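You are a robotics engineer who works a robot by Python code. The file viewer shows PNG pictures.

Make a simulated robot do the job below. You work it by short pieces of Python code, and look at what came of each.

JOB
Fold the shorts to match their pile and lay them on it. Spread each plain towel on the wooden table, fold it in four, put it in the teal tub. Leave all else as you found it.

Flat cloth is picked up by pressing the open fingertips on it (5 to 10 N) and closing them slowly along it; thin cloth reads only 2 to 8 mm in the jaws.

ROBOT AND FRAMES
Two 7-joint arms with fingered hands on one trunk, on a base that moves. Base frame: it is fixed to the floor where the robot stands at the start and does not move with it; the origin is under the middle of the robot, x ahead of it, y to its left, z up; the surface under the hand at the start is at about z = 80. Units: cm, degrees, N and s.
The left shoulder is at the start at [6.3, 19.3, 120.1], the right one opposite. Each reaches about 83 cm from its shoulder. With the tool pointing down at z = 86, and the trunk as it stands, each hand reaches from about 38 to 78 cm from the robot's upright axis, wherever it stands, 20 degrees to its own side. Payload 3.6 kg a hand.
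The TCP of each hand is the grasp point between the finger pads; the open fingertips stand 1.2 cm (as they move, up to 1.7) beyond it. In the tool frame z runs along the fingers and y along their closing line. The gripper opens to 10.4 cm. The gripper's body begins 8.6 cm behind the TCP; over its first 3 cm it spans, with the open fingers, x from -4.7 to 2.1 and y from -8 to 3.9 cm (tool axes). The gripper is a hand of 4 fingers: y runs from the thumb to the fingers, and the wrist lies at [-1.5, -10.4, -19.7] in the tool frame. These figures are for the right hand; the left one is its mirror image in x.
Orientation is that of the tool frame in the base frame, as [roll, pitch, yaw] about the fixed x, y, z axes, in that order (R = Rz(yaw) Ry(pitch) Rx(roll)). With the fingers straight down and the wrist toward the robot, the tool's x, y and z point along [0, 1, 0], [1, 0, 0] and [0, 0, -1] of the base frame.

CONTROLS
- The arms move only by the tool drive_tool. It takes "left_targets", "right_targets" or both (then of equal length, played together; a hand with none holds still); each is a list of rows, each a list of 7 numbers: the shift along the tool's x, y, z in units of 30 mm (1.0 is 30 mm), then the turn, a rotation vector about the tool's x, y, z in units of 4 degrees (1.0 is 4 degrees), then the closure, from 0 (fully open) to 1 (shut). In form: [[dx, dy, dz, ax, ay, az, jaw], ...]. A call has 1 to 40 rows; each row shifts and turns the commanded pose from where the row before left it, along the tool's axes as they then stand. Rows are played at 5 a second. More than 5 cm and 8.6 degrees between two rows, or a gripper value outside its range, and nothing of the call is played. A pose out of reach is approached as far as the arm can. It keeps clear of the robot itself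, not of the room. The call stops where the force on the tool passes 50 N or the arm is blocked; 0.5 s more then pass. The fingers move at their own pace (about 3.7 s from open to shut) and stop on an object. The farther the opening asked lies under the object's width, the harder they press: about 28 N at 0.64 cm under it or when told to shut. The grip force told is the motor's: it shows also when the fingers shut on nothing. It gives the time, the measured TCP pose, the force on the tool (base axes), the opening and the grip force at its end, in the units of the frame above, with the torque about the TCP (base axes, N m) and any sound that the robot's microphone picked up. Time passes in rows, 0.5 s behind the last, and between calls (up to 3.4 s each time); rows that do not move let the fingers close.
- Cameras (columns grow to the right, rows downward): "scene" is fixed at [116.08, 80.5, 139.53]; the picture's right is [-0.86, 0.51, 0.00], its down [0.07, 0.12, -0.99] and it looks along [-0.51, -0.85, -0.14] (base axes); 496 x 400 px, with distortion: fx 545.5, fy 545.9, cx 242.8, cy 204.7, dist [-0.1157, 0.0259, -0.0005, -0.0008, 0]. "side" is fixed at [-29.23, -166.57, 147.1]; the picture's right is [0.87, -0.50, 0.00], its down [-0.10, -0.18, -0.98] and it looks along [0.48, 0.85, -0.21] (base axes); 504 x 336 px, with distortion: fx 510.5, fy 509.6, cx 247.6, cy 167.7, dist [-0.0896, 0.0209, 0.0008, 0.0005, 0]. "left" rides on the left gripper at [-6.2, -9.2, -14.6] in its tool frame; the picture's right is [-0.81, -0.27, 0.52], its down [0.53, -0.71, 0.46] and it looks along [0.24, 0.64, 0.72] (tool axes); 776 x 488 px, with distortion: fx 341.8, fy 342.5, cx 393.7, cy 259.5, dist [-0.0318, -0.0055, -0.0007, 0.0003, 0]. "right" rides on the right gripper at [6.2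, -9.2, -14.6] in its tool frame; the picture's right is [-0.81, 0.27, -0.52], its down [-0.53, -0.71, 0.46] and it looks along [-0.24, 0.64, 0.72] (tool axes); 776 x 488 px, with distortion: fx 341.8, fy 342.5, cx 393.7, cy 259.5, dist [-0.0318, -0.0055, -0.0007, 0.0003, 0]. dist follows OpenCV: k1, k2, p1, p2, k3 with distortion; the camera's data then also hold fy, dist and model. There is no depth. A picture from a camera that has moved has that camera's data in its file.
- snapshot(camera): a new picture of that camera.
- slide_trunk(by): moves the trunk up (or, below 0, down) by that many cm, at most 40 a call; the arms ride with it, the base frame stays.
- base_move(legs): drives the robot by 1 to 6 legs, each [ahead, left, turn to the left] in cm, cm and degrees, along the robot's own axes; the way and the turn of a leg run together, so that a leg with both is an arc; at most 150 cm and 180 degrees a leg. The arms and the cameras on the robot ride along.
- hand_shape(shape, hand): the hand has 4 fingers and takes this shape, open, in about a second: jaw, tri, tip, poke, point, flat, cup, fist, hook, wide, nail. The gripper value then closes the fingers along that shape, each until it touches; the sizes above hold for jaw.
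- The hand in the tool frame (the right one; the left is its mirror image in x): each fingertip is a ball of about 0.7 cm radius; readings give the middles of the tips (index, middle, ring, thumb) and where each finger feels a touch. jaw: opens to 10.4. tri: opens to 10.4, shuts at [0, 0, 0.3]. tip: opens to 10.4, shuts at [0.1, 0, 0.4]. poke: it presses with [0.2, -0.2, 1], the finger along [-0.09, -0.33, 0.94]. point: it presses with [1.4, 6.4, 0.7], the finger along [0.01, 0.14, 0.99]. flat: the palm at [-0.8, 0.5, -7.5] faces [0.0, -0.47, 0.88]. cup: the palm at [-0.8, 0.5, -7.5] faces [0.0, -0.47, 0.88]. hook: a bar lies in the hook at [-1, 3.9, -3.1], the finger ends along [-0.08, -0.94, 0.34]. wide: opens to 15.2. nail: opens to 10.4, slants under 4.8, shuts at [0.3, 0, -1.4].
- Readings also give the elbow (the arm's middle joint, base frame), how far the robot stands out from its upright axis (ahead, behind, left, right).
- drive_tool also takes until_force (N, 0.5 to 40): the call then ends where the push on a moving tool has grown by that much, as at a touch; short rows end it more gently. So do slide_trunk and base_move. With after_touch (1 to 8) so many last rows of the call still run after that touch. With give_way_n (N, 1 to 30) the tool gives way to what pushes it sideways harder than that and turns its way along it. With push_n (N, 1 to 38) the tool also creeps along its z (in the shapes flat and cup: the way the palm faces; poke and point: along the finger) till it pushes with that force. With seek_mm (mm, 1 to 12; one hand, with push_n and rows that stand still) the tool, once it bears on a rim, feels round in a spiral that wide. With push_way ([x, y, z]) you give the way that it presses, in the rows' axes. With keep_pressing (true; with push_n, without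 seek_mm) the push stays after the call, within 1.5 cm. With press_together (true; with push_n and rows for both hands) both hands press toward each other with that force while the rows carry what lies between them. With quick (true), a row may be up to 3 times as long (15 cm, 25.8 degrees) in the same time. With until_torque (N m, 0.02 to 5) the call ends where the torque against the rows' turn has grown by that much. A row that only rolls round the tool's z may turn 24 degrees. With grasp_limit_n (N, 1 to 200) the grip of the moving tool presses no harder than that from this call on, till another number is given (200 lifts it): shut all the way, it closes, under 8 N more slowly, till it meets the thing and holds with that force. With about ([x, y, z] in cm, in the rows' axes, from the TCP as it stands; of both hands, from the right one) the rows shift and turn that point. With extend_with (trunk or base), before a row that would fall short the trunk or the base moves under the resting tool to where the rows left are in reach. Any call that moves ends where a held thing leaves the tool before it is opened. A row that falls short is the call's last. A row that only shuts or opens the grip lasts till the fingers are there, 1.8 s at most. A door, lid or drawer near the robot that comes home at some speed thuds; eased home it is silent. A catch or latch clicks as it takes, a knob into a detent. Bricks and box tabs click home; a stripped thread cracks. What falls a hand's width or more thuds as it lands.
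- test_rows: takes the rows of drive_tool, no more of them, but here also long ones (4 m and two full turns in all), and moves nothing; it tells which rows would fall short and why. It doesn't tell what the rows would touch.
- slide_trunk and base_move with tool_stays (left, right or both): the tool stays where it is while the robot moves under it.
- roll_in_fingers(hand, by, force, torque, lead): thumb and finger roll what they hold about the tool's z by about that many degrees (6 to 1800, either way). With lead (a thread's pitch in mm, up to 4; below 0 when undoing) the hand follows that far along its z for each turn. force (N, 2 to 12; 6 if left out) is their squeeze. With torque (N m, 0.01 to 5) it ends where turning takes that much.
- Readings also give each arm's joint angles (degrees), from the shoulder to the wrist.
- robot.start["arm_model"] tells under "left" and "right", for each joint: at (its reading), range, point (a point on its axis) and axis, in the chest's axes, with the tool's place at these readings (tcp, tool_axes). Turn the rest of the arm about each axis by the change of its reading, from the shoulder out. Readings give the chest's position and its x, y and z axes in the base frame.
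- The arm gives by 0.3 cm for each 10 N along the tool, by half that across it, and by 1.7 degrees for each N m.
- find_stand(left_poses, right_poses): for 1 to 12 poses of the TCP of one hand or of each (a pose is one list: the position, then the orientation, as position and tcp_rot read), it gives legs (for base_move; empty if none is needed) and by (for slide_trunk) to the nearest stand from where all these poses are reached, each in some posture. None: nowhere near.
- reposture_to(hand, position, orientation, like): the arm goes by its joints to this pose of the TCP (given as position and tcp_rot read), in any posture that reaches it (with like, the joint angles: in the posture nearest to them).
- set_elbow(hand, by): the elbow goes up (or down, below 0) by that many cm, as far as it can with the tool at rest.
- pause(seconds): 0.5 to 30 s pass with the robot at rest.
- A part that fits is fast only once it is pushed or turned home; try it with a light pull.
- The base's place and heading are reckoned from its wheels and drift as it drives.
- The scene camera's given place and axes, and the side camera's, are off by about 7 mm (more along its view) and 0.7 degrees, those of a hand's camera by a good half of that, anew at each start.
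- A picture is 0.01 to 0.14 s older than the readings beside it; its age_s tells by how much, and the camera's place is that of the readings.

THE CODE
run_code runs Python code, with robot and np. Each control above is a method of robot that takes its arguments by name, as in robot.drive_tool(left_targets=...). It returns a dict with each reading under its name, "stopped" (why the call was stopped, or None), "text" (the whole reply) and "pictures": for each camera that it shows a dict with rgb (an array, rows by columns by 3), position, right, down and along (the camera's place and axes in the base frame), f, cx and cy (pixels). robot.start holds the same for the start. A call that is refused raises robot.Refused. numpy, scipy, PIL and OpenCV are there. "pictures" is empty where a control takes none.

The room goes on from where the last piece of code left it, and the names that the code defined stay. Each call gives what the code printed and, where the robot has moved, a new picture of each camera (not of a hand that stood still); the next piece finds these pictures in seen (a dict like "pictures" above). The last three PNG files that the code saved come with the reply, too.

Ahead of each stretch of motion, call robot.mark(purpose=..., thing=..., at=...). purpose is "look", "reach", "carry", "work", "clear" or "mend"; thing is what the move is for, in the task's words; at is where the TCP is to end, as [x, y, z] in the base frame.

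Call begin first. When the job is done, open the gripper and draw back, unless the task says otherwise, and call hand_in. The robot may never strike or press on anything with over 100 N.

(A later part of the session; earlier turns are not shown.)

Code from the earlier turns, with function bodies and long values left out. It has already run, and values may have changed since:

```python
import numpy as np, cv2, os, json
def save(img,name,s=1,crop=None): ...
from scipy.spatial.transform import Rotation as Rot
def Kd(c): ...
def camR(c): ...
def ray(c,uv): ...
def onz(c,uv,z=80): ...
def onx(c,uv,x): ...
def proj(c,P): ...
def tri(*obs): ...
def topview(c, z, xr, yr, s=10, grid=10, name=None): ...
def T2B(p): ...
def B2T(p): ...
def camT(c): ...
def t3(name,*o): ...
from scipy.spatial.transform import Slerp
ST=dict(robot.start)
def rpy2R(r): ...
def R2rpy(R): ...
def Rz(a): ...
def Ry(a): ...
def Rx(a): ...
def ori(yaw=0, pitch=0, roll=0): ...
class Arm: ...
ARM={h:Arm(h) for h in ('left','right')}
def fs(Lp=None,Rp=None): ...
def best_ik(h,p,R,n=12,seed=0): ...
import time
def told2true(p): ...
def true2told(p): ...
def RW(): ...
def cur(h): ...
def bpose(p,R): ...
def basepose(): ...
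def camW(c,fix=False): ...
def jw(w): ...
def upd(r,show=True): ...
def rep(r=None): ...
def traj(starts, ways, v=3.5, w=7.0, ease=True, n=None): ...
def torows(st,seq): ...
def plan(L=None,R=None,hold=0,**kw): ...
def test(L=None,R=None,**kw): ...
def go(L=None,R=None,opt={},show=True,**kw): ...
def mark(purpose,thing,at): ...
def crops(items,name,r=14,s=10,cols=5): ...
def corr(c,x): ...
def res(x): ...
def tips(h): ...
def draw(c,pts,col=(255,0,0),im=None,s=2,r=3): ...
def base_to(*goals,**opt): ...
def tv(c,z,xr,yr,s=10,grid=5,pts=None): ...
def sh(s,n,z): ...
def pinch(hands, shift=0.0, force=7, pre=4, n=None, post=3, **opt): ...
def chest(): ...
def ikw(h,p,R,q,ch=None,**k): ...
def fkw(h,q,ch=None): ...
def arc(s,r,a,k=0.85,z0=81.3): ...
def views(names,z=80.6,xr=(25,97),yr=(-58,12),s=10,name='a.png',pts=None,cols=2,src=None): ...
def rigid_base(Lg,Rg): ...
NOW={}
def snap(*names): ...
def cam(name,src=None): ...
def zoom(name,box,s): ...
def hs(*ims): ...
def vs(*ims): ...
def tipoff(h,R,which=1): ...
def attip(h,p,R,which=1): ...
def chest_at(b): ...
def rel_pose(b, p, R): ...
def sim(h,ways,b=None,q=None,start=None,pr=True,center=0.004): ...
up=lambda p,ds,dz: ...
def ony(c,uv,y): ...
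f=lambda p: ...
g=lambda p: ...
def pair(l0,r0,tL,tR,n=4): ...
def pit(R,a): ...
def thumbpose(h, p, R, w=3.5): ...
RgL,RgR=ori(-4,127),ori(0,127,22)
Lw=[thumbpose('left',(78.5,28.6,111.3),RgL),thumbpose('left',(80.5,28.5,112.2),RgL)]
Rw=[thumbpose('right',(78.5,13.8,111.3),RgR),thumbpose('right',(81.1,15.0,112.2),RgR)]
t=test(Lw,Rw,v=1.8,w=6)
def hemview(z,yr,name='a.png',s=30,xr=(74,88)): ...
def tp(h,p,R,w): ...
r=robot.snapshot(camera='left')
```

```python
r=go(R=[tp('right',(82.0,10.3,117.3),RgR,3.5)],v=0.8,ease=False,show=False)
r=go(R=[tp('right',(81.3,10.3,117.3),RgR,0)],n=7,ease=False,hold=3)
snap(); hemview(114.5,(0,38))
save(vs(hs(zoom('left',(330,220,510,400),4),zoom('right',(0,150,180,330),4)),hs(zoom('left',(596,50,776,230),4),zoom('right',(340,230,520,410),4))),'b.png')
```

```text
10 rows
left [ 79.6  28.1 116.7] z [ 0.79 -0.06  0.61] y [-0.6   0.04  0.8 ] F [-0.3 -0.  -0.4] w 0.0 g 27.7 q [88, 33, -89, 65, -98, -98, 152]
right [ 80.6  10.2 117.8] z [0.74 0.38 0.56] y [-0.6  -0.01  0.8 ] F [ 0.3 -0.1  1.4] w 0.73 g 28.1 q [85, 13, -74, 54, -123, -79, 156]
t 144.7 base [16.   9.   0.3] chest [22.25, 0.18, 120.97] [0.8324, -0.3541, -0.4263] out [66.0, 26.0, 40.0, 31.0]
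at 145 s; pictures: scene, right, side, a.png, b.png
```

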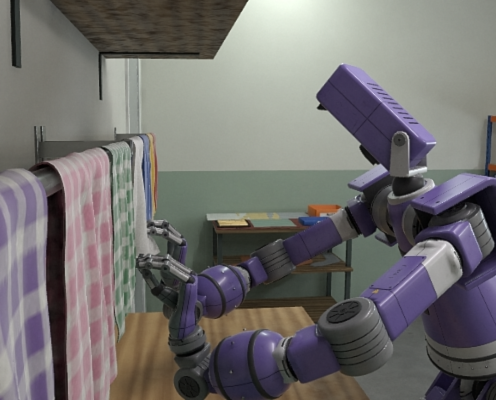

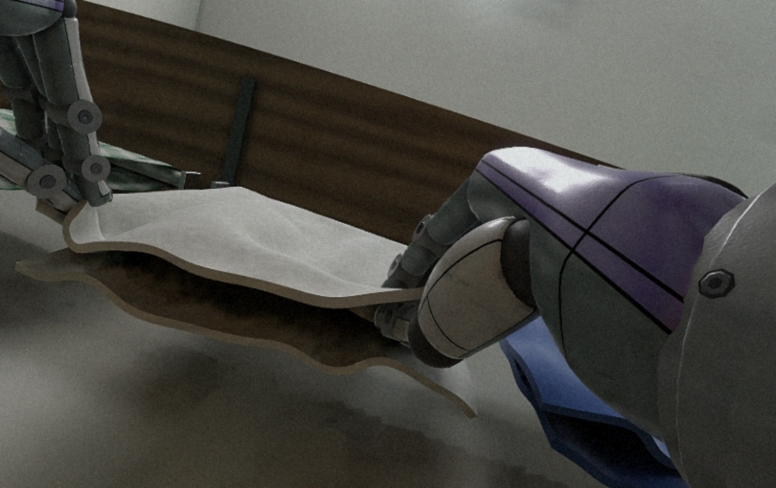

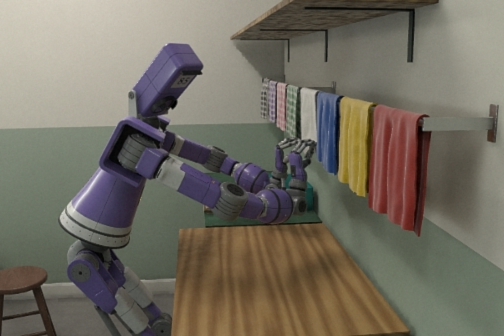

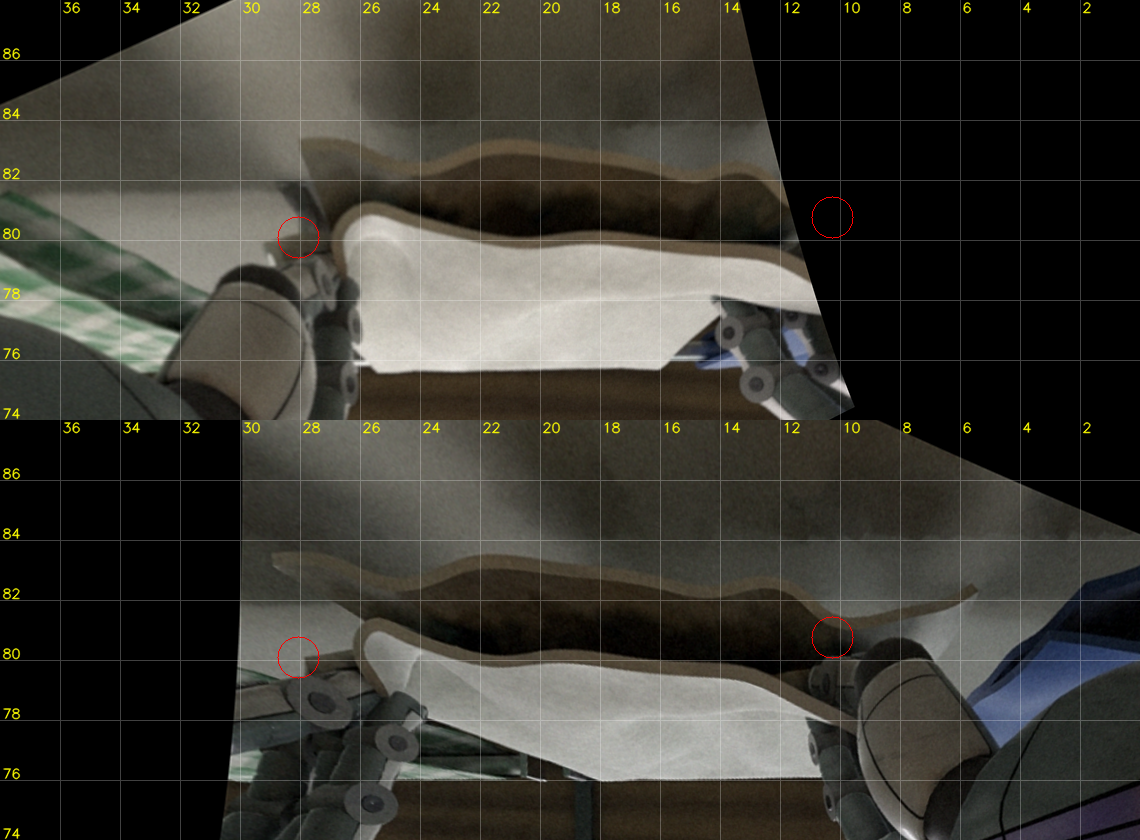

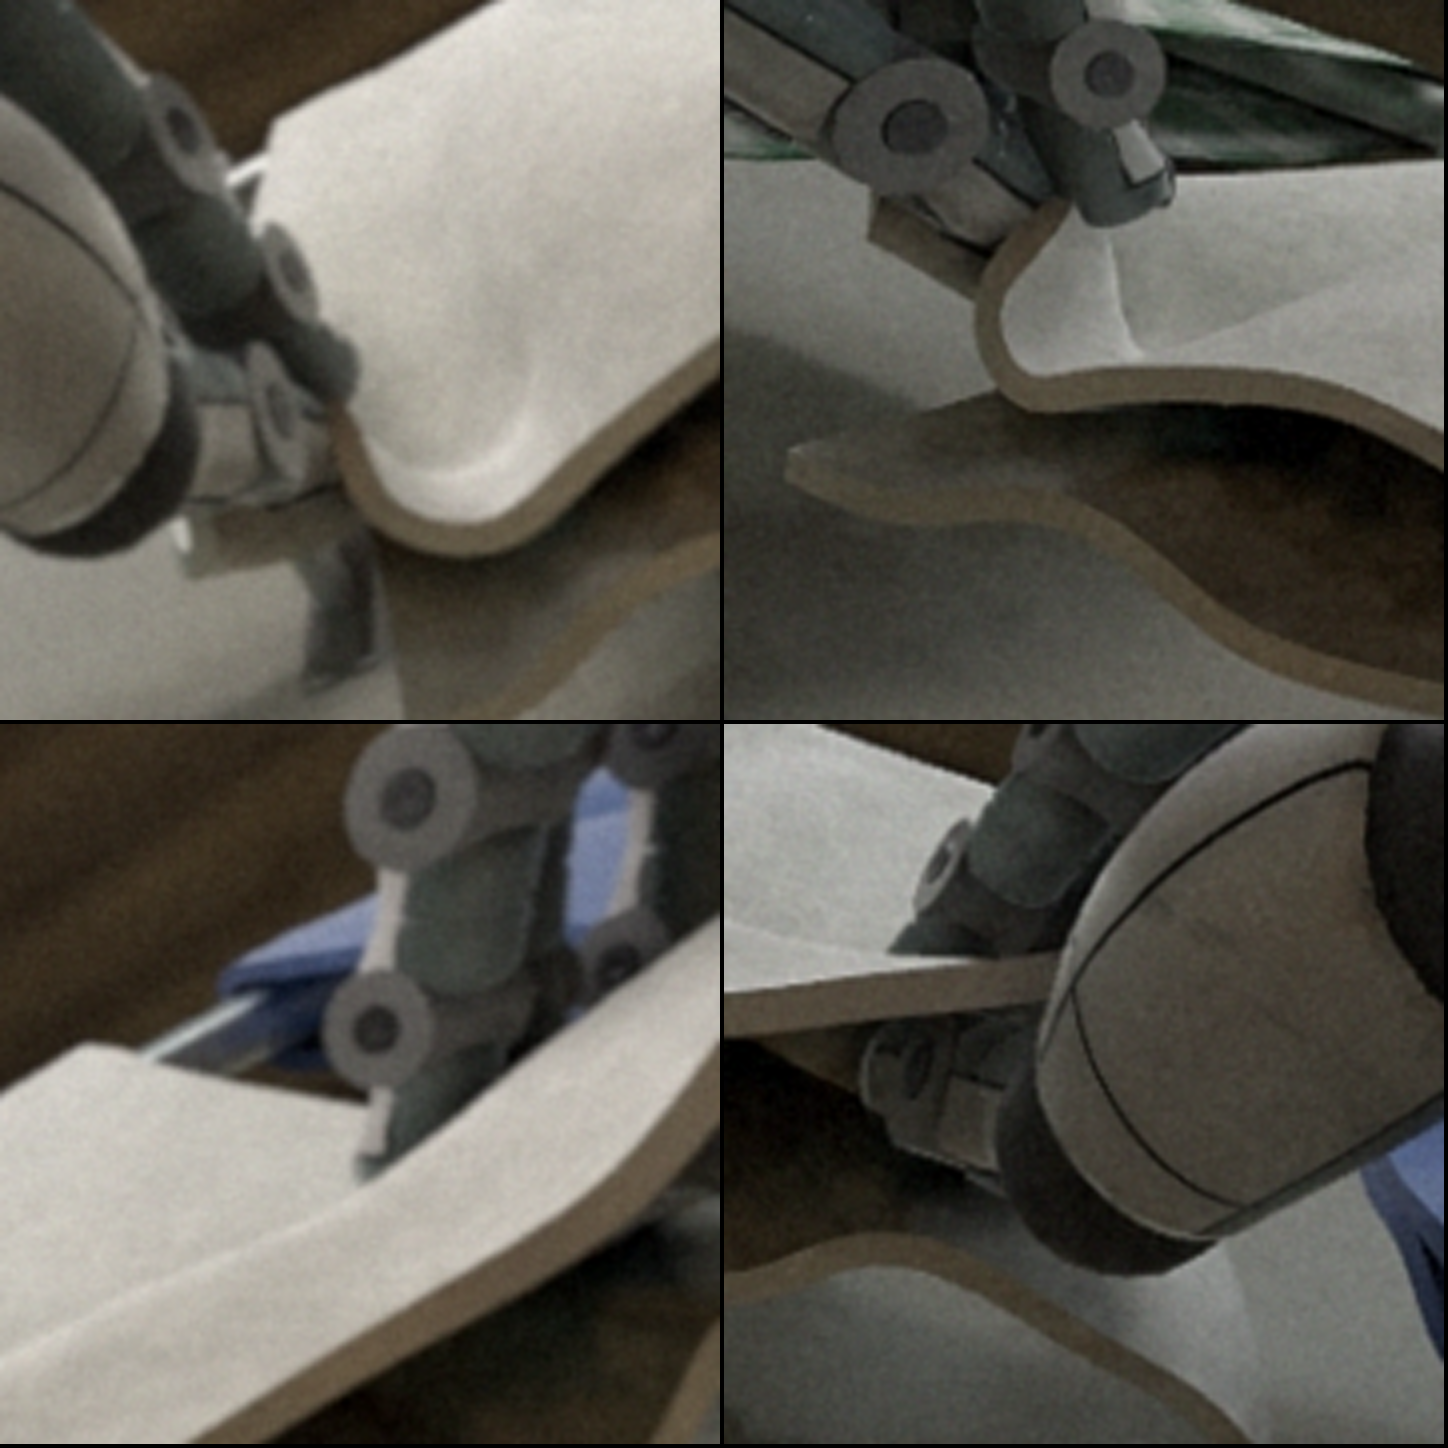

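```python
mark('mend','white towel',tp('left',(80.8,27.5,111.8),RgL,3.5)[0])
r=go([tp('left',(80.0,28.2,114.5),RgL,3),tp('left',(80.3,27.8,111.8),RgL,4)],[tp('right',(80,10.8,117.3),RgR,0),tp('right',(78.8,11.2,117.3),RgR,0)],n=8)
snap('left','right'); hemview(114.5,(0,38),xr=(72,88))
```

```text
8 rows
left [ 78.4  27.9 113.8] z [ 0.8  -0.06  0.6 ] y [-0.6   0.05  0.8 ] F [-0.2 -0.3 -0.3] w 3.94 g 0.0 q [86, 33, -91, 65, -97, -101, 151]
right [ 78.2  11.1 117.7] z [0.74 0.37 0.56] y [-0.61  0.    0.8 ] F [0.8 0.  1.2] w 0.41 g 28.3 q [83, 16, -74, 63, -123, -77, 150]
t 146.8 base [16.   9.   0.3] chest [22.23, 0.18, 121.02] [0.8327, -0.3542, -0.4255] out [66.0, 26.0, 40.0, 32.0]
at 147 s; pictures: scene, right, left, side, a.png
```

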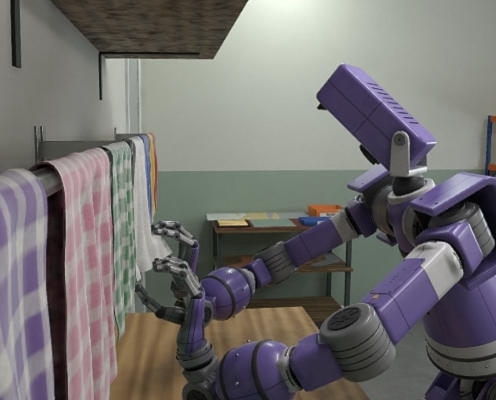

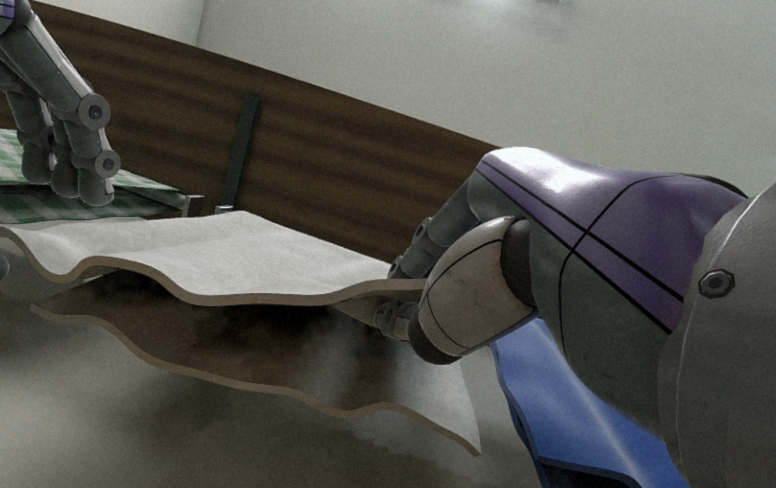

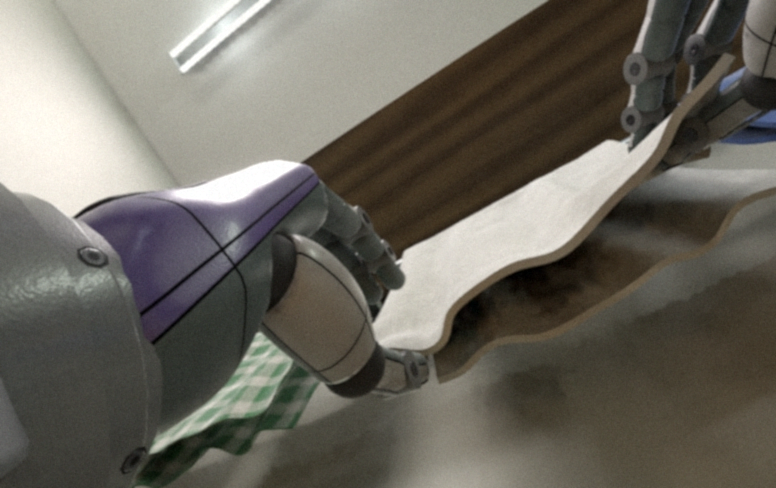

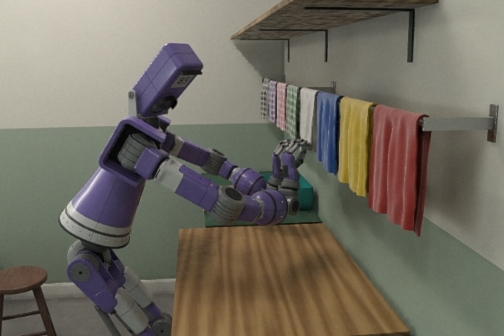

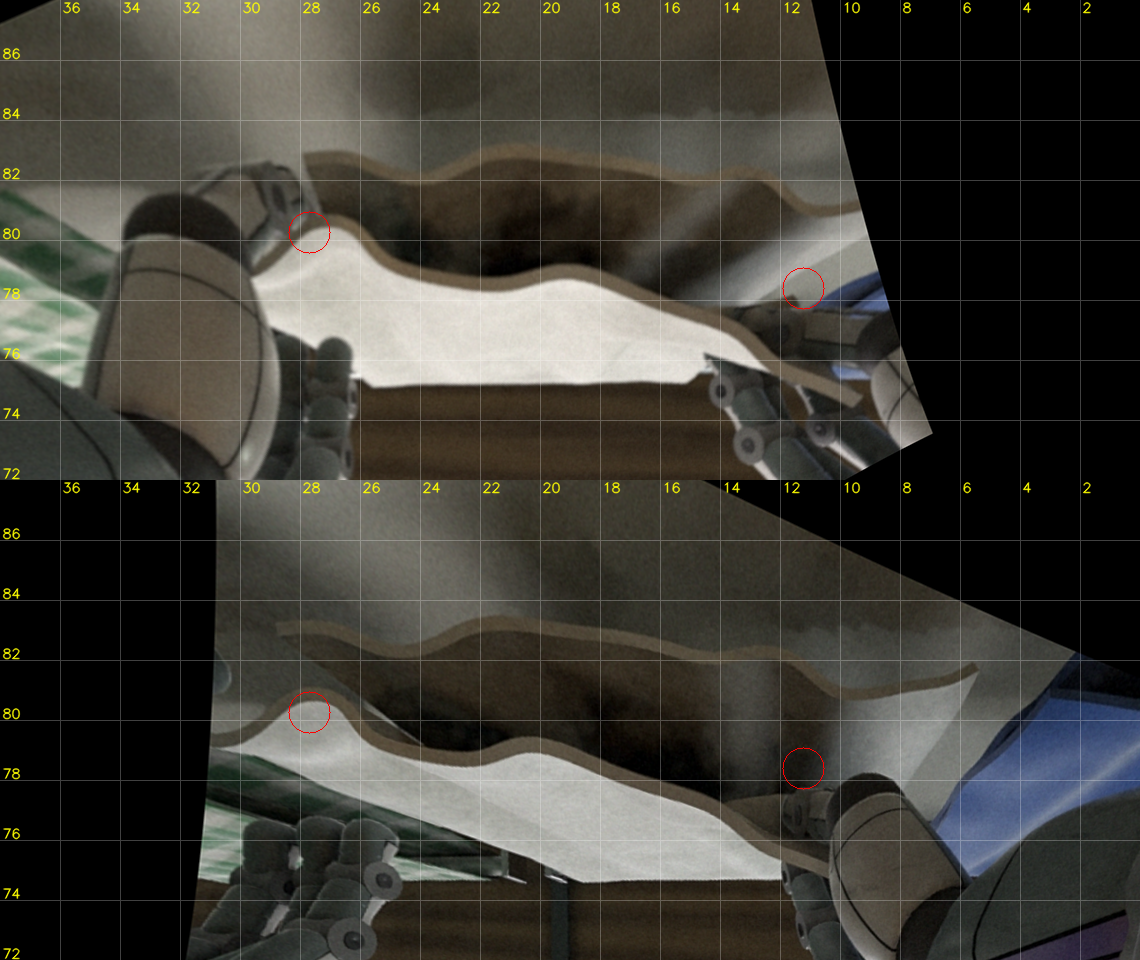

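```python
mark('reach','white towel',tp('left',(81.5,28.4,116.6),RgL,0)[0])
r=go([tp('left',(81.5,28.8,112.6),RgL,4),tp('left',(82.3,28.6,116.4),RgL,3.6)],v=1.0,ease=False,show=False)
r=go([tp('left',(81.0,28.4,116.6),RgL,0)],n=7,ease=False,hold=3)
snap('left','right'); hemview(114.5,(0,38),xr=(72,88))
```

```text
10 rows
left [ 80.4  28.5 117. ] z [ 0.8  -0.05  0.6 ] y [-0.6   0.04  0.8 ] F [-0.1 -0.1 -0.4] w 0.42 g 28.0 q [89, 33, -89, 63, -96, -97, 153]
right [ 78.2  11.1 117.7] z [0.74 0.38 0.56] y [-0.61  0.    0.8 ] F [ 0.5 -0.3  1.1] w 0.41 g 27.6 q [83, 16, -74, 63, -123, -77, 150]
t 151.3 base [16.   9.   0.3] chest [22.25, 0.2, 121.02] [0.8327, -0.3542, -0.4256] out [66.0, 26.0, 40.0, 32.0]
at 152 s; pictures: scene, left, side, a.png
```

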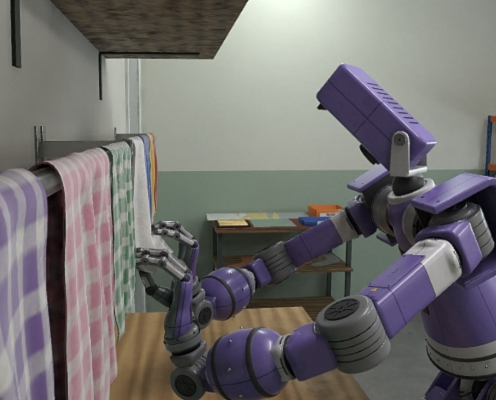

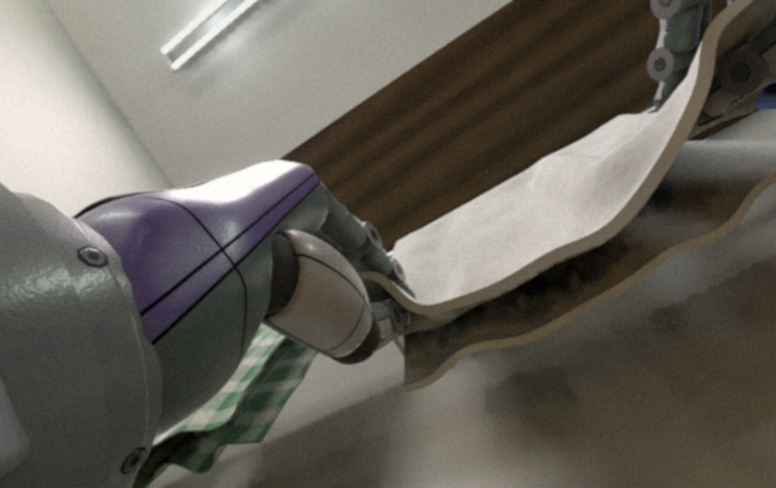

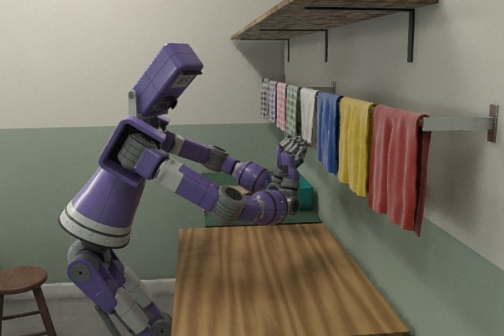

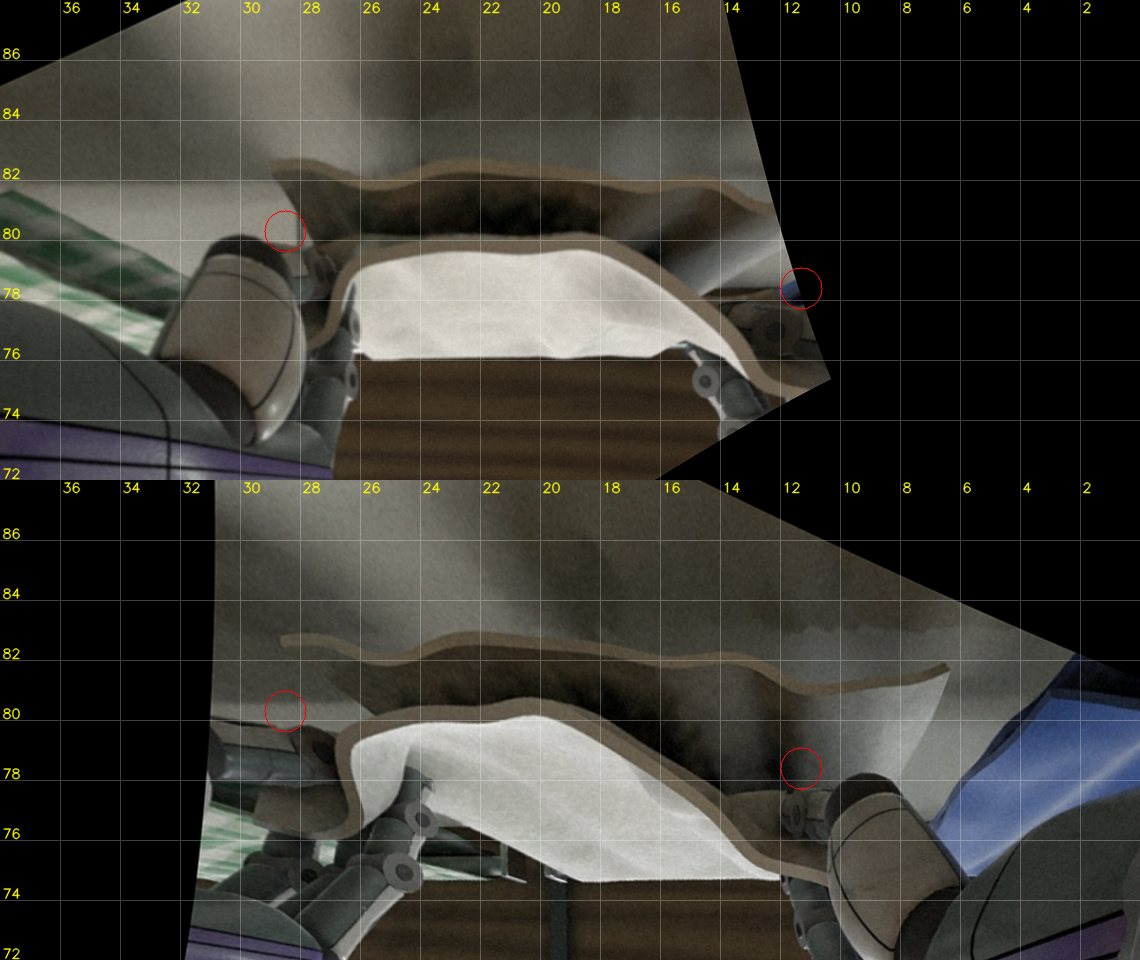

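```python
def segd(a,b,c,d):
    s=np.linspace(0,1,7)[:,None]; P=a+(b-a)*s; e=d-c; t=np.clip((P-c)@e/(e@e),0,1)[:,None]
    return np.linalg.norm(P-(c+t*e),axis=1).min()
def clear(h,q):
    # clearance of the arm from torso and head, in the chest frame
    p,R,pts,_=ARM[h].fk(q,True); el,wr=pts[3],pts[5]
    T=(np.array([0,0,0.]),np.array([0,0,-36.]),11); H=(np.array([-3,0,15.]),np.array([9,0,36.]),8)
    return min(min(segd(el,wr,c,d)-r-6,segd(wr,p,c,d)-r-5) for c,d,r in (T,H))
def pathcheck(h,ways,b,q,step=6):
    ch=chest_at(b); A=ARM[h]; worst=0; cl=99; mg=99; p,R=ways[0][:2]
    q,e,an=ikw(h,p,R,q,ch,it=40,margin=1,center=0.01); worst=e+an/3; qs=[q]
    for wp in ways[1:]:
        n=max(2,int(np.linalg.norm(np.array(wp[0])-p)/step)); sl=Slerp([0,1],Rot.from_matrix(np.array([R,wp[1]])))
        for t in np.linspace(0,1,n+1)[1:]:
            q,e,an=ikw(h,np.array(p)*(1-t)+np.array(wp[0])*t,sl(t).as_matrix(),q,ch,it=12,margin=1,center=0.004)
            worst=max(worst,e+an/3); cl=min(cl,clear(h,q)); mg=min(mg,np.minimum(q-A.rng[:,0],A.rng[:,1]-q).min(),q[3]-20)
        p,R=np.array(wp[0]),wp[1]; qs.append(q)
    return worst,cl,mg,qs
def laypath(uc,v0,d=-90,sep=19.5,Lh=46.5):
    e=Rz(d)@np.array([1.,0,0]); n=Rz(d)@np.array([0,1.,0]); c1=np.array([uc,v0,0]); out={}
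    for h,sg in (('left',1),('right',-1)):
        W=[]
        for f,pt in ((1,80),(0.5,55),(0,30)):
            R=ori(d+(12 if h=='left' else 22),pt,0 if h=='left' else 22)
            W.append((c1+e*f*(Lh-1.5)+n*sg*sep/2+[0,0,82.3+f*(Lh-2)],R))
        out[h]=W
    return out
t0=time.time(); res_=[]
for uc in (57,61):
  for hd in (-15,-30,-45):
    for bu in (8,16):
      for dv in (-14,-6,2,10):
        W=laypath(uc,12); b=(bu,12+dv,hd)
        a=pathcheck('left',W['left'],b,[95,35,-60,90,30,-50,30]); c=pathcheck('right',W['right'],b,[100,35,-65,125,-10,-70,80])
        res_.append((round(a[0]+c[0],1),round(min(a[1],c[1]),1),round(min(a[2],c[2])),uc,b,round(a[0],1),round(c[0],1)))
res_.sort(key=lambda x:(x[0],-x[2]))
for x in res_[:14]: print(x)
print(time.time()-t0)
```

```text
(np.float64(0.0), np.float64(5.0), 10, 57, (8, 22, -45), np.float64(0.0), np.float64(0.0))
(np.float64(0.0), np.float64(3.4), 9, 61, (16, 22, -45), np.float64(0.0), np.float64(0.0))
(np.float64(0.0), np.float64(1.3), 7, 57, (16, 22, -45), np.float64(0.0), np.float64(0.0))
(np.float64(0.0), np.float64(5.9), 4, 61, (8, 22, -45), np.float64(0.0), np.float64(0.0))
(np.float64(0.0), np.float64(-0.2), 3, 61, (16, 14, -45), np.float64(0.0), np.float64(0.0))
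(np.float64(0.0), np.float64(3.1), 1, 57, (8, 14, -30), np.float64(0.0), np.float64(0.0))
(np.float64(0.0), np.float64(-2.2), 1, 57, (16, 14, -45), np.float64(0.0), np.float64(0.0))
(np.float64(0.0), np.float64(1.1), 1, 61, (16, 14, -30), np.float64(0.0), np.float64(0.0))
(np.float64(0.0), np.float64(5.0), 1, 61, (16, 22, -30), np.float64(0.0), np.float64(0.0))
(np.float64(0.1), np.float64(6.4), 1, 61, (8, 14, -30), np.float64(0.0), np.float64(0.1))
(np.float64(1.2), np.float64(-0.5), 1, 57, (8, 14, -45), np.float64(0.0), np.float64(1.2))
(np.float64(1.2), np.float64(-10.8), 1, 57, (16, 6, -45), np.float64(0.0), np.float64(1.2))
(np.float64(1.8), np.float64(2.4), 1, 57, (8, 6, -15), np.float64(0.0), np.float64(1.8))
(np.float64(2.3), np.float64(4.2), 1, 61, (8, 6, -15), np.float64(0.0), np.float64(2.3))
4.209970951080322
at 152 s; pictures: none, as the robot has not moved
```

```python
vc=19.6
Lw=[((76,vc+9.4,120),ori(-4,115)),((70.5,vc+9.7,133),ori(-2,85))]
Rw=[((75,vc-9.4,120.5),ori(0,115,22)),((70.5,vc-9.7,133),ori(2,85,22))]
t=test(Lw,Rw,v=2.5,w=6)
if 'every row' in t['text']:
    mark('carry','white towel',(39,vc-9.7,133)); r=go(Lw,Rw,v=2.5,w=6)
    if not r['stopped']: r=base_to((-15,9,0))
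```

```text
10 rows: every row is in reach
left fingertips at the last pose, as now bent (base frame): [[76.4, -1.9, 134.0], [77.0, 0.1, 133.7], [77.5, 1.6, 133.4], [76.1, -0.9, 133.1]]
right fingertips at the last pose, as now bent (base frame): [[69.3, -18.1, 134.0], [69.2, -19.7, 134.0], [68.8, -21.4, 133.3], [68.7, -18.4, 132.7]]
10 rows
left [ 70.4  29.2 133. ] z [ 1.   -0.03 -0.08] y [ 0.08 -0.01  1.  ] F [-0.1 -0.7 -0.5] w 0.14 g 27.5 q [113, 69, -78, 135, -26, -64, 98]
right [ 70.5  10.  133. ] z [ 0.91  0.41 -0.08] y [0.09 0.   1.  ] F [0.6 0.9 0.5] w 0.37 g 27.1 q [91, 31, -55, 127, -26, -55, 77]
t 154.6 base [16.   9.   0.3] chest [22.27, 0.16, 120.9] [0.8319, -0.3538, -0.4275] out [57.0, 26.0, 54.0, 41.0]
left [ 40.5  29.  133. ] z [ 1.   -0.04 -0.08] y [ 0.08 -0.01  1.  ] F [-0.1 -0.5 -0.8] w 0.14 g 28.2 q [113, 69, -78, 135, -26, -64, 98]
right [ 40.5   9.8 133. ] z [ 0.91  0.4  -0.08] y [0.09 0.   1.  ] F [0.4 0.2 0.9] w 0.37 g 27.8 q [91, 31, -55, 127, -25, -55, 77]
t 157.1 base [-14.5   8.7  -0.1] chest [-5.25, 12.12, 120.9] [0.8302, -0.3584, -0.4271] out [57.0, 26.0, 54.0, 41.0]
at 157 s; pictures: scene, right, left, side
```

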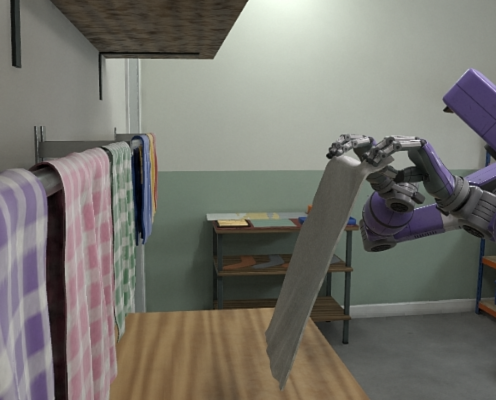

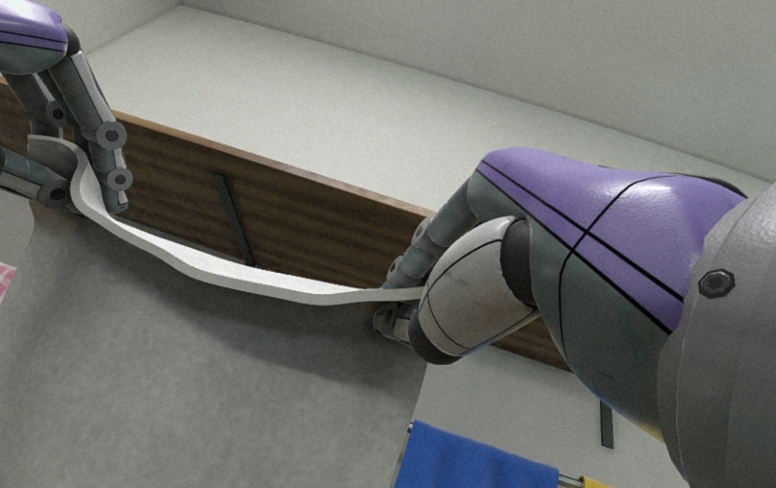

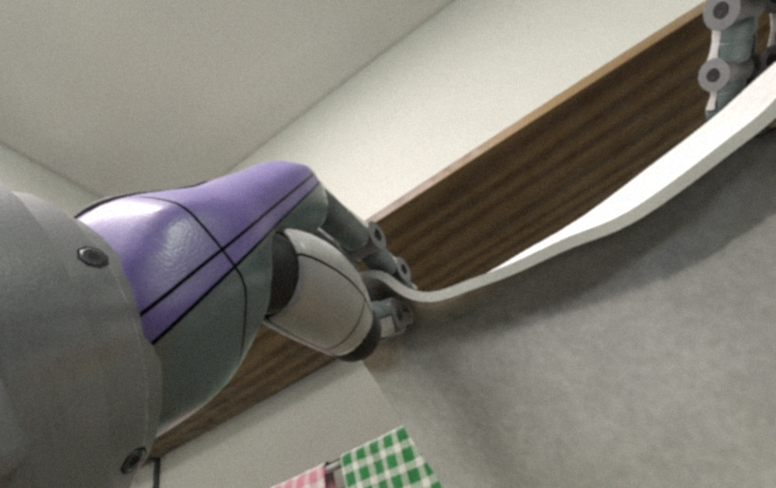

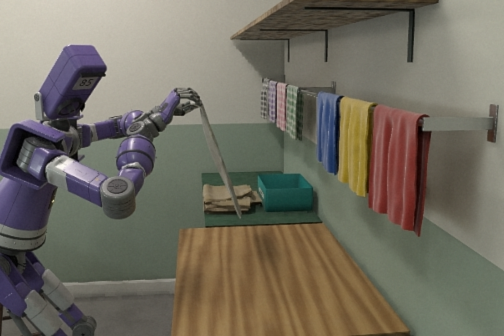

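```python
BA=(8,22,-45)
mark('carry','white towel',(47.6,-33,131))
r=base_to(BA)
snap()
cs=cam('side'); save(hs(draw(cs,np.vstack([tips('left'),tips('right')]),s=3)[150:1008,300:1100],cv2.resize(NOW['scene']['rgb'],None,fx=2,fy=2)),'a.png')
```

```text
left [ 60.6  -2.8 133. ] z [ 0.67 -0.74 -0.08] y [ 0.05 -0.06  1.  ] F [-0.5 -0.3 -0.8] w 0.14 g 27.8 q [113, 69, -78, 135, -26, -64, 98]
right [ 46.9 -16.3 133. ] z [ 0.93 -0.37 -0.08] y [ 0.06 -0.06  1.  ] F [ 1.  -0.5  0.4] w 0.37 g 28.5 q [91, 32, -55, 127, -25, -55, 77]
t 159.8 base [  8.4  22.1 -45.7] chest [17.68, 12.93, 120.9] [0.329, -0.8423, -0.4269] out [57.0, 26.0, 54.0, 41.0]
at 161 s; pictures: scene, right, left, side, a.png
```

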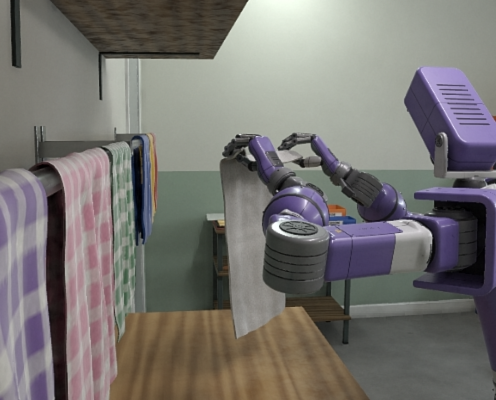

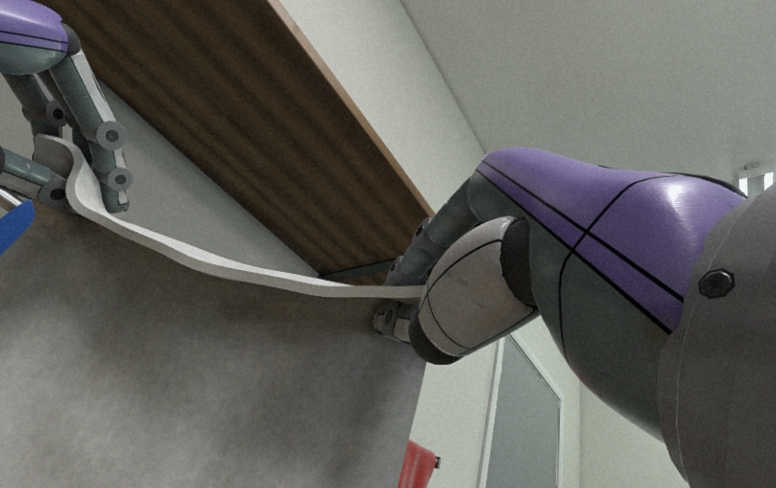

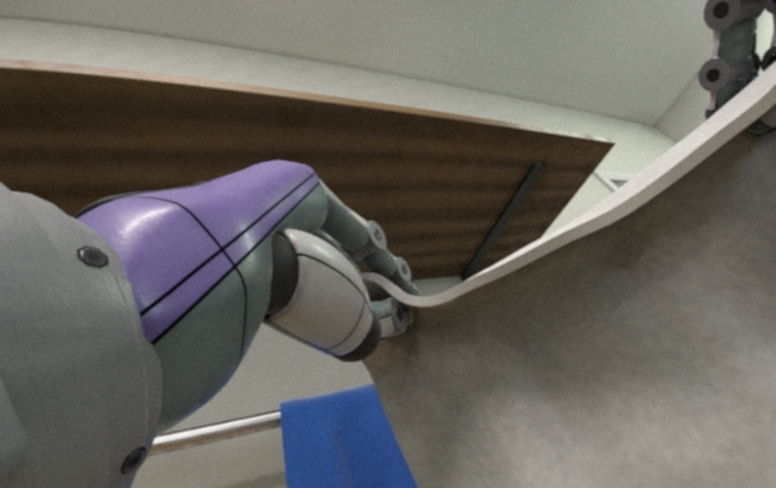

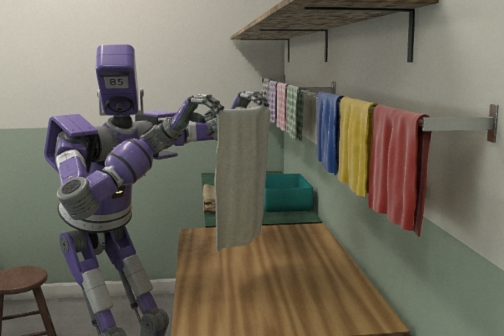

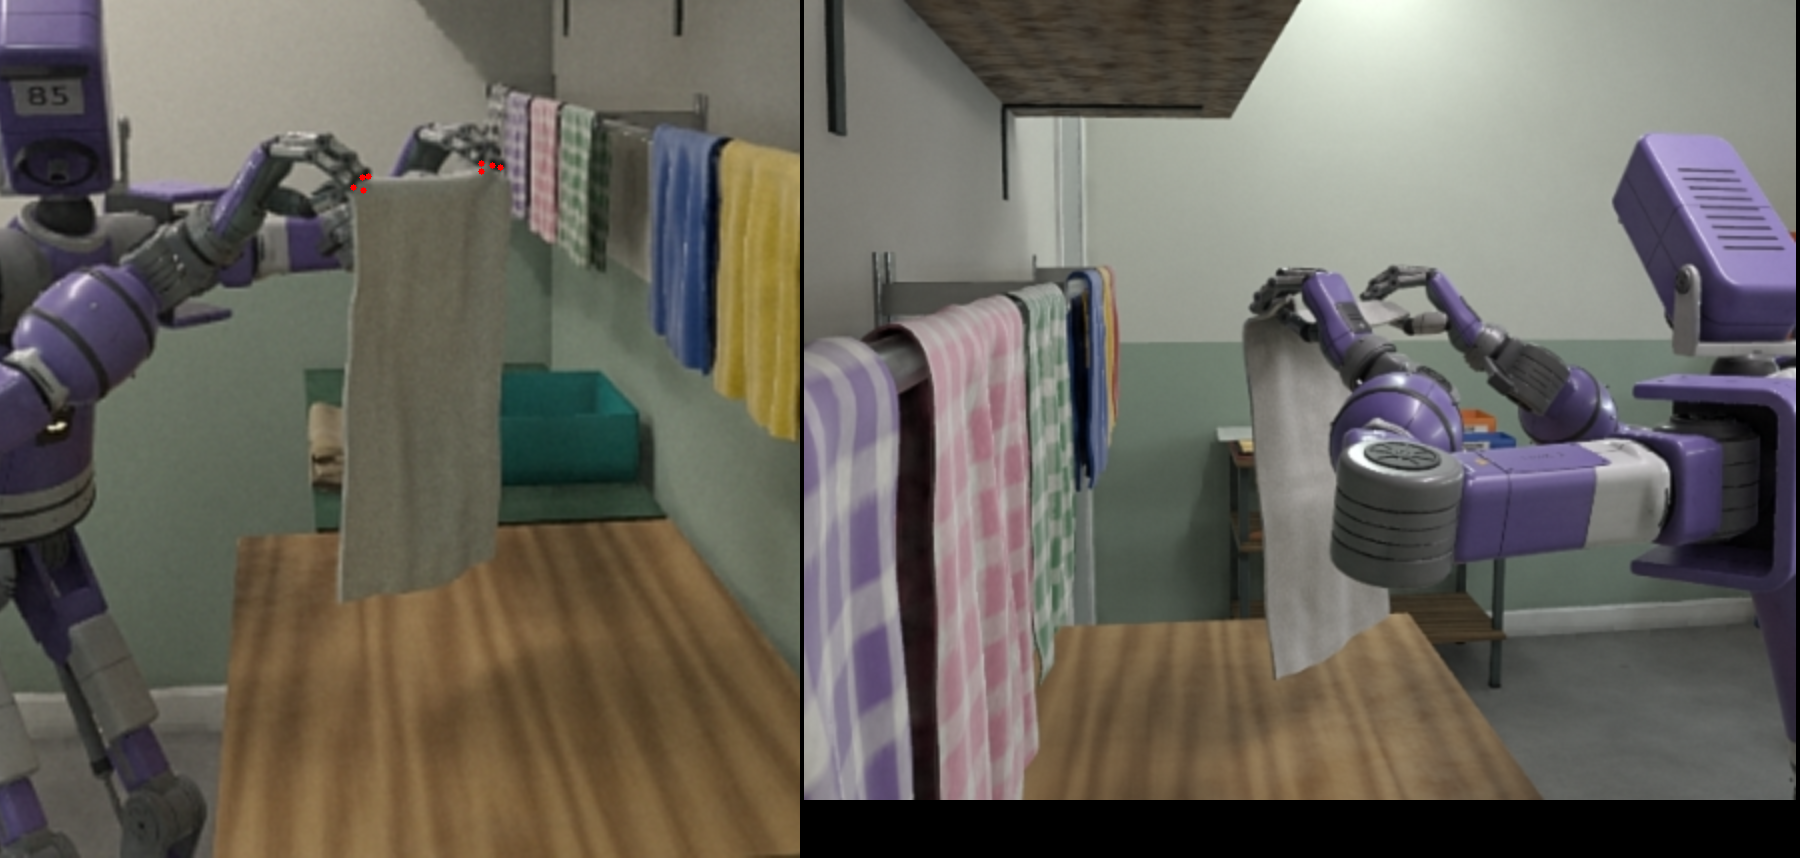

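```python
print(tri((cam('side'),(265,235.5)),(cam('scene'),(236,338.5))),tri((cam('side'),(214,250)),(cam('scene'),(293,305))))
def lay_ways(uc,v1,H,sep=18.8,rollR=22,rollL=0,d=-90):
    e=Rz(d)@np.array([1.,0,0]); n=Rz(d)@np.array([0,1.,0]); c1=np.array([uc,v1,0]); out={}
    for h,sg,yo,ro in (('left',1,10,rollL),('right',-1,20,rollR)):
        W=[]
        for back,z,pt in ((H+2.5,80+H+2.5,78),(H-1,80+H,76),(H/2-1.5,80+H/2+1,55),(0,82.6,32)):
            W.append((c1+e*back+n*sg*sep/2+[0,0,z],ori(d+yo,pt,ro)))
        out[h]=W
    return out
W=lay_ways(57,10,45)
l0,r0=cur('left'),cur('right')
La,Ra=pair(l0,r0,W['left'][0],W['right'][0],3)
wd=lambda w,dv,dz,a:(w[0]+[0,dv,dz],Rx(-a)@w[1])
for h,A_ in (('left',La),('right',Ra)): sim(h,A_+W[h][1:]+[wd(W[h][-1],4,0.5,15)])
t=test(La+W['left'][1:]+[wd(W['left'][-1],4,0.5,15)],Ra+W['right'][1:]+[wd(W['right'][-1],4,0.5,15)],v=3.2)
```

```text
(array([61.2, -2.9, 89.9]), [1.06, 1.06]) (array([ 43.5, -18.9,  91.8]), [0.91, 0.91])
  left [ 63. -14. 131.] q [111, 54, -79, 112, -33, -47, 107] err 0.0 elbow [ 57.  33. 119.]
  left [ 65. -26. 129.] q [108, 35, -73, 82, -51, -26, 126] err 0.0 elbow [ 56.  23. 117.]
  left [ 66. -38. 128.] q [113, 13, -79, 44, -89, -18, 171] err 3.7 elbow [ 51.  12. 120.]
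  left [ 66. -34. 125.] q [110, 21, -79, 55, -90, -18, 171] err 2.9 elbow [ 53.  15. 118.]
  left [ 66. -11. 104.] q [101, 62, -95, 96, -90, -19, 171] err 1.4 elbow [ 56.  38. 115.]
  left [66. 10. 83.] q [116, 72, -146, 98, -95, -33, 171] err 3.2 elbow [ 55.  44. 118.]
  left [66. 14. 83.] q [105, 73, -146, 94, -98, -58, 171] err 5.6 elbow [ 54.  45. 116.]
  right [ 47. -24. 131.] q [89, 35, -53, 121, -28, -55, 78] err 0.0 elbow [  5. -25. 110.]
  right [ 47. -31. 129.] q [88, 35, -52, 113, -30, -55, 79] err 0.0 elbow [  5. -25. 109.]
  right [ 48. -38. 128.] q [89, 32, -52, 100, -34, -55, 80] err 0.0 elbow [  6. -24. 109.]
  right [ 48. -34. 125.] q [86, 31, -53, 106, -35, -61, 79] err 0.0 elbow [  7. -24. 108.]
  right [ 48. -11. 104.] q [61, 9, -71, 116, -54, -91, 78] err 0.0 elbow [ 10. -11.  95.]
  right [48. 10. 83.] q [37, -13, -83, 84, -62, -93, 102] err 0.0 elbow [10.  6. 91.]
  right [48. 14. 83.] q [35, -21, -90, 67, -73, -98, 103] err 0.0 elbow [12. 10. 92.]
36 rows: right hand would fall short: row 36 (row 36: the arm would meet the robot's body; short by 0.6 cm and 2.0 degrees; no clear posture reaches the last pose from here; it does with the base 0.0 cm ahead and 10.0 to the left; it does with the tool turned by [14.0, 3.0, 3.0] degrees about the base axes; with extend_with the robot looks for a place from which the rows are in reach)
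left fingertips at the last pose, as now bent (base frame): [[65.4, -14.2, 83.6], [67.5, -14.3, 83.3], [69.3, -14.2, 83.1], [66.4, -13.3, 83.2]]
right fingertips at the last pose, as now bent (base frame): [[49.9, -6.8, 83.5], [48.4, -7.2, 83.3], [46.6, -6.8, 82.7], [49.4, -5.7, 82.7]]
at 164 s; pictures: scene, side
```

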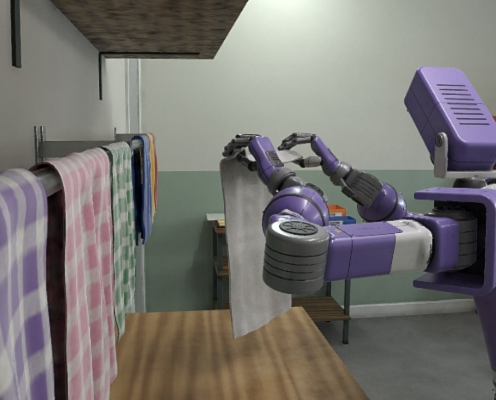

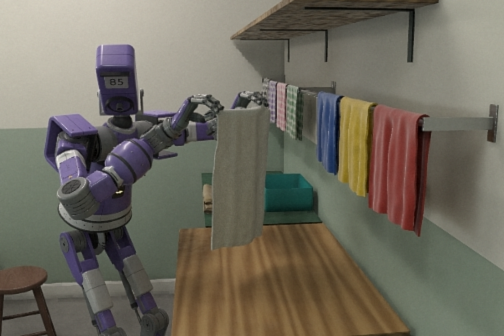

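```python
def lay_ways(uc,v1,H,sep=18.8,rollR=22,rollL=0,d=-90):
    e=Rz(d)@np.array([1.,0,0]); n=Rz(d)@np.array([0,1.,0]); c1=np.array([uc,v1,0]); out={}
    for h,sg,yo,ro in (('left',1,8,rollL),('right',-1,20,rollR)):
        W=[]
        for back,z,pt in ((H+2.5,80+H+3,52),(H-1,80+H,50),(H/2-1.5,80+H/2+1,42),(0,82.6,32)):
            W.append((c1+e*back+n*sg*sep/2+[0,0,z],ori(d+yo,pt,ro)))
        out[h]=W
    return out
W=lay_ways(57,8,43)
La,Ra=pair(l0,r0,W['left'][0],W['right'][0],3)
for h,A_ in (('left',La),('right',Ra)): sim(h,A_+W[h][1:]+[wd(W[h][-1],4,0.5,10)])
t=test(La+W['left'][1:]+[wd(W['left'][-1],4,0.5,10)],Ra+W['right'][1:]+[wd(W['right'][-1],4,0.5,10)],v=3.2)
```

```text
left [ 63. -14. 131.] q [116, 56, -80, 113, -16, -44, 96] err 0.0 elbow [ 57.  34. 121.]
  left [ 65. -26. 128.] q [123, 38, -87, 83, -2, -19, 91] err 0.0 elbow [ 57.  24. 124.]
  left [ 66. -38. 126.] q [125, -4, -119, 3, 15, 30, 107] err 1.4 elbow [ 44.   6. 124.]
  left [ 66. -34. 123.] q [124, -1, -119, 3, 13, 37, 108] err 1.7 elbow [ 46.   7. 123.]
  left [ 66. -12. 102.] q [104, 20, -109, 3, 16, 74, 87] err 13.9 elbow [ 53.  16. 113.]
  left [66.  8. 83.] q [74, 36, -100, 3, 23, 86, 64] err 14.6 elbow [ 52.  28. 102.]
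  left [66. 12. 83.] q [67, 39, -92, 3, 30, 95, 58] err 11.3 elbow [ 51.  31. 100.]
  right [ 47. -24. 131.] q [92, 34, -52, 123, -15, -62, 75] err 0.0 elbow [  5. -25. 111.]
  right [ 47. -31. 128.] q [95, 34, -51, 114, -7, -67, 73] err 0.0 elbow [  6. -25. 112.]
  right [ 48. -38. 126.] q [99, 31, -51, 100, 1, -71, 70] err 0.0 elbow [  8. -25. 114.]
  right [ 48. -34. 123.] q [96, 30, -52, 106, -2, -77, 72] err 0.0 elbow [  8. -25. 112.]
  right [ 48. -12. 102.] q [73, 12, -75, 118, -32, -103, 86] err 0.0 elbow [ 13. -15. 100.]
  right [48.  8. 83.] q [48, -10, -91, 86, -50, -100, 107] err 0.0 elbow [13.  2. 92.]
  right [48. 12. 83.] q [45, -18, -96, 74, -58, -104, 106] err 0.0 elbow [14.  6. 93.]
34 rows: left hand would fall short: row 12 (row 12: the arm is stretched; short by 0.8 cm and 2.0 degrees; another posture of the arm reaches the last pose; with extend_with the robot looks for a place from which the rows are in reach)
left fingertips at the last pose, as now bent (base frame): [[64.5, -16.0, 83.5], [66.7, -16.1, 83.3], [68.4, -16.1, 83.1], [65.6, -15.1, 83.2]]
right fingertips at the last pose, as now bent (base frame): [[49.1, -8.7, 83.6], [47.6, -9.0, 83.3], [45.8, -8.5, 82.6], [48.6, -7.5, 82.8]]
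at 165 s; pictures: scene, side
```

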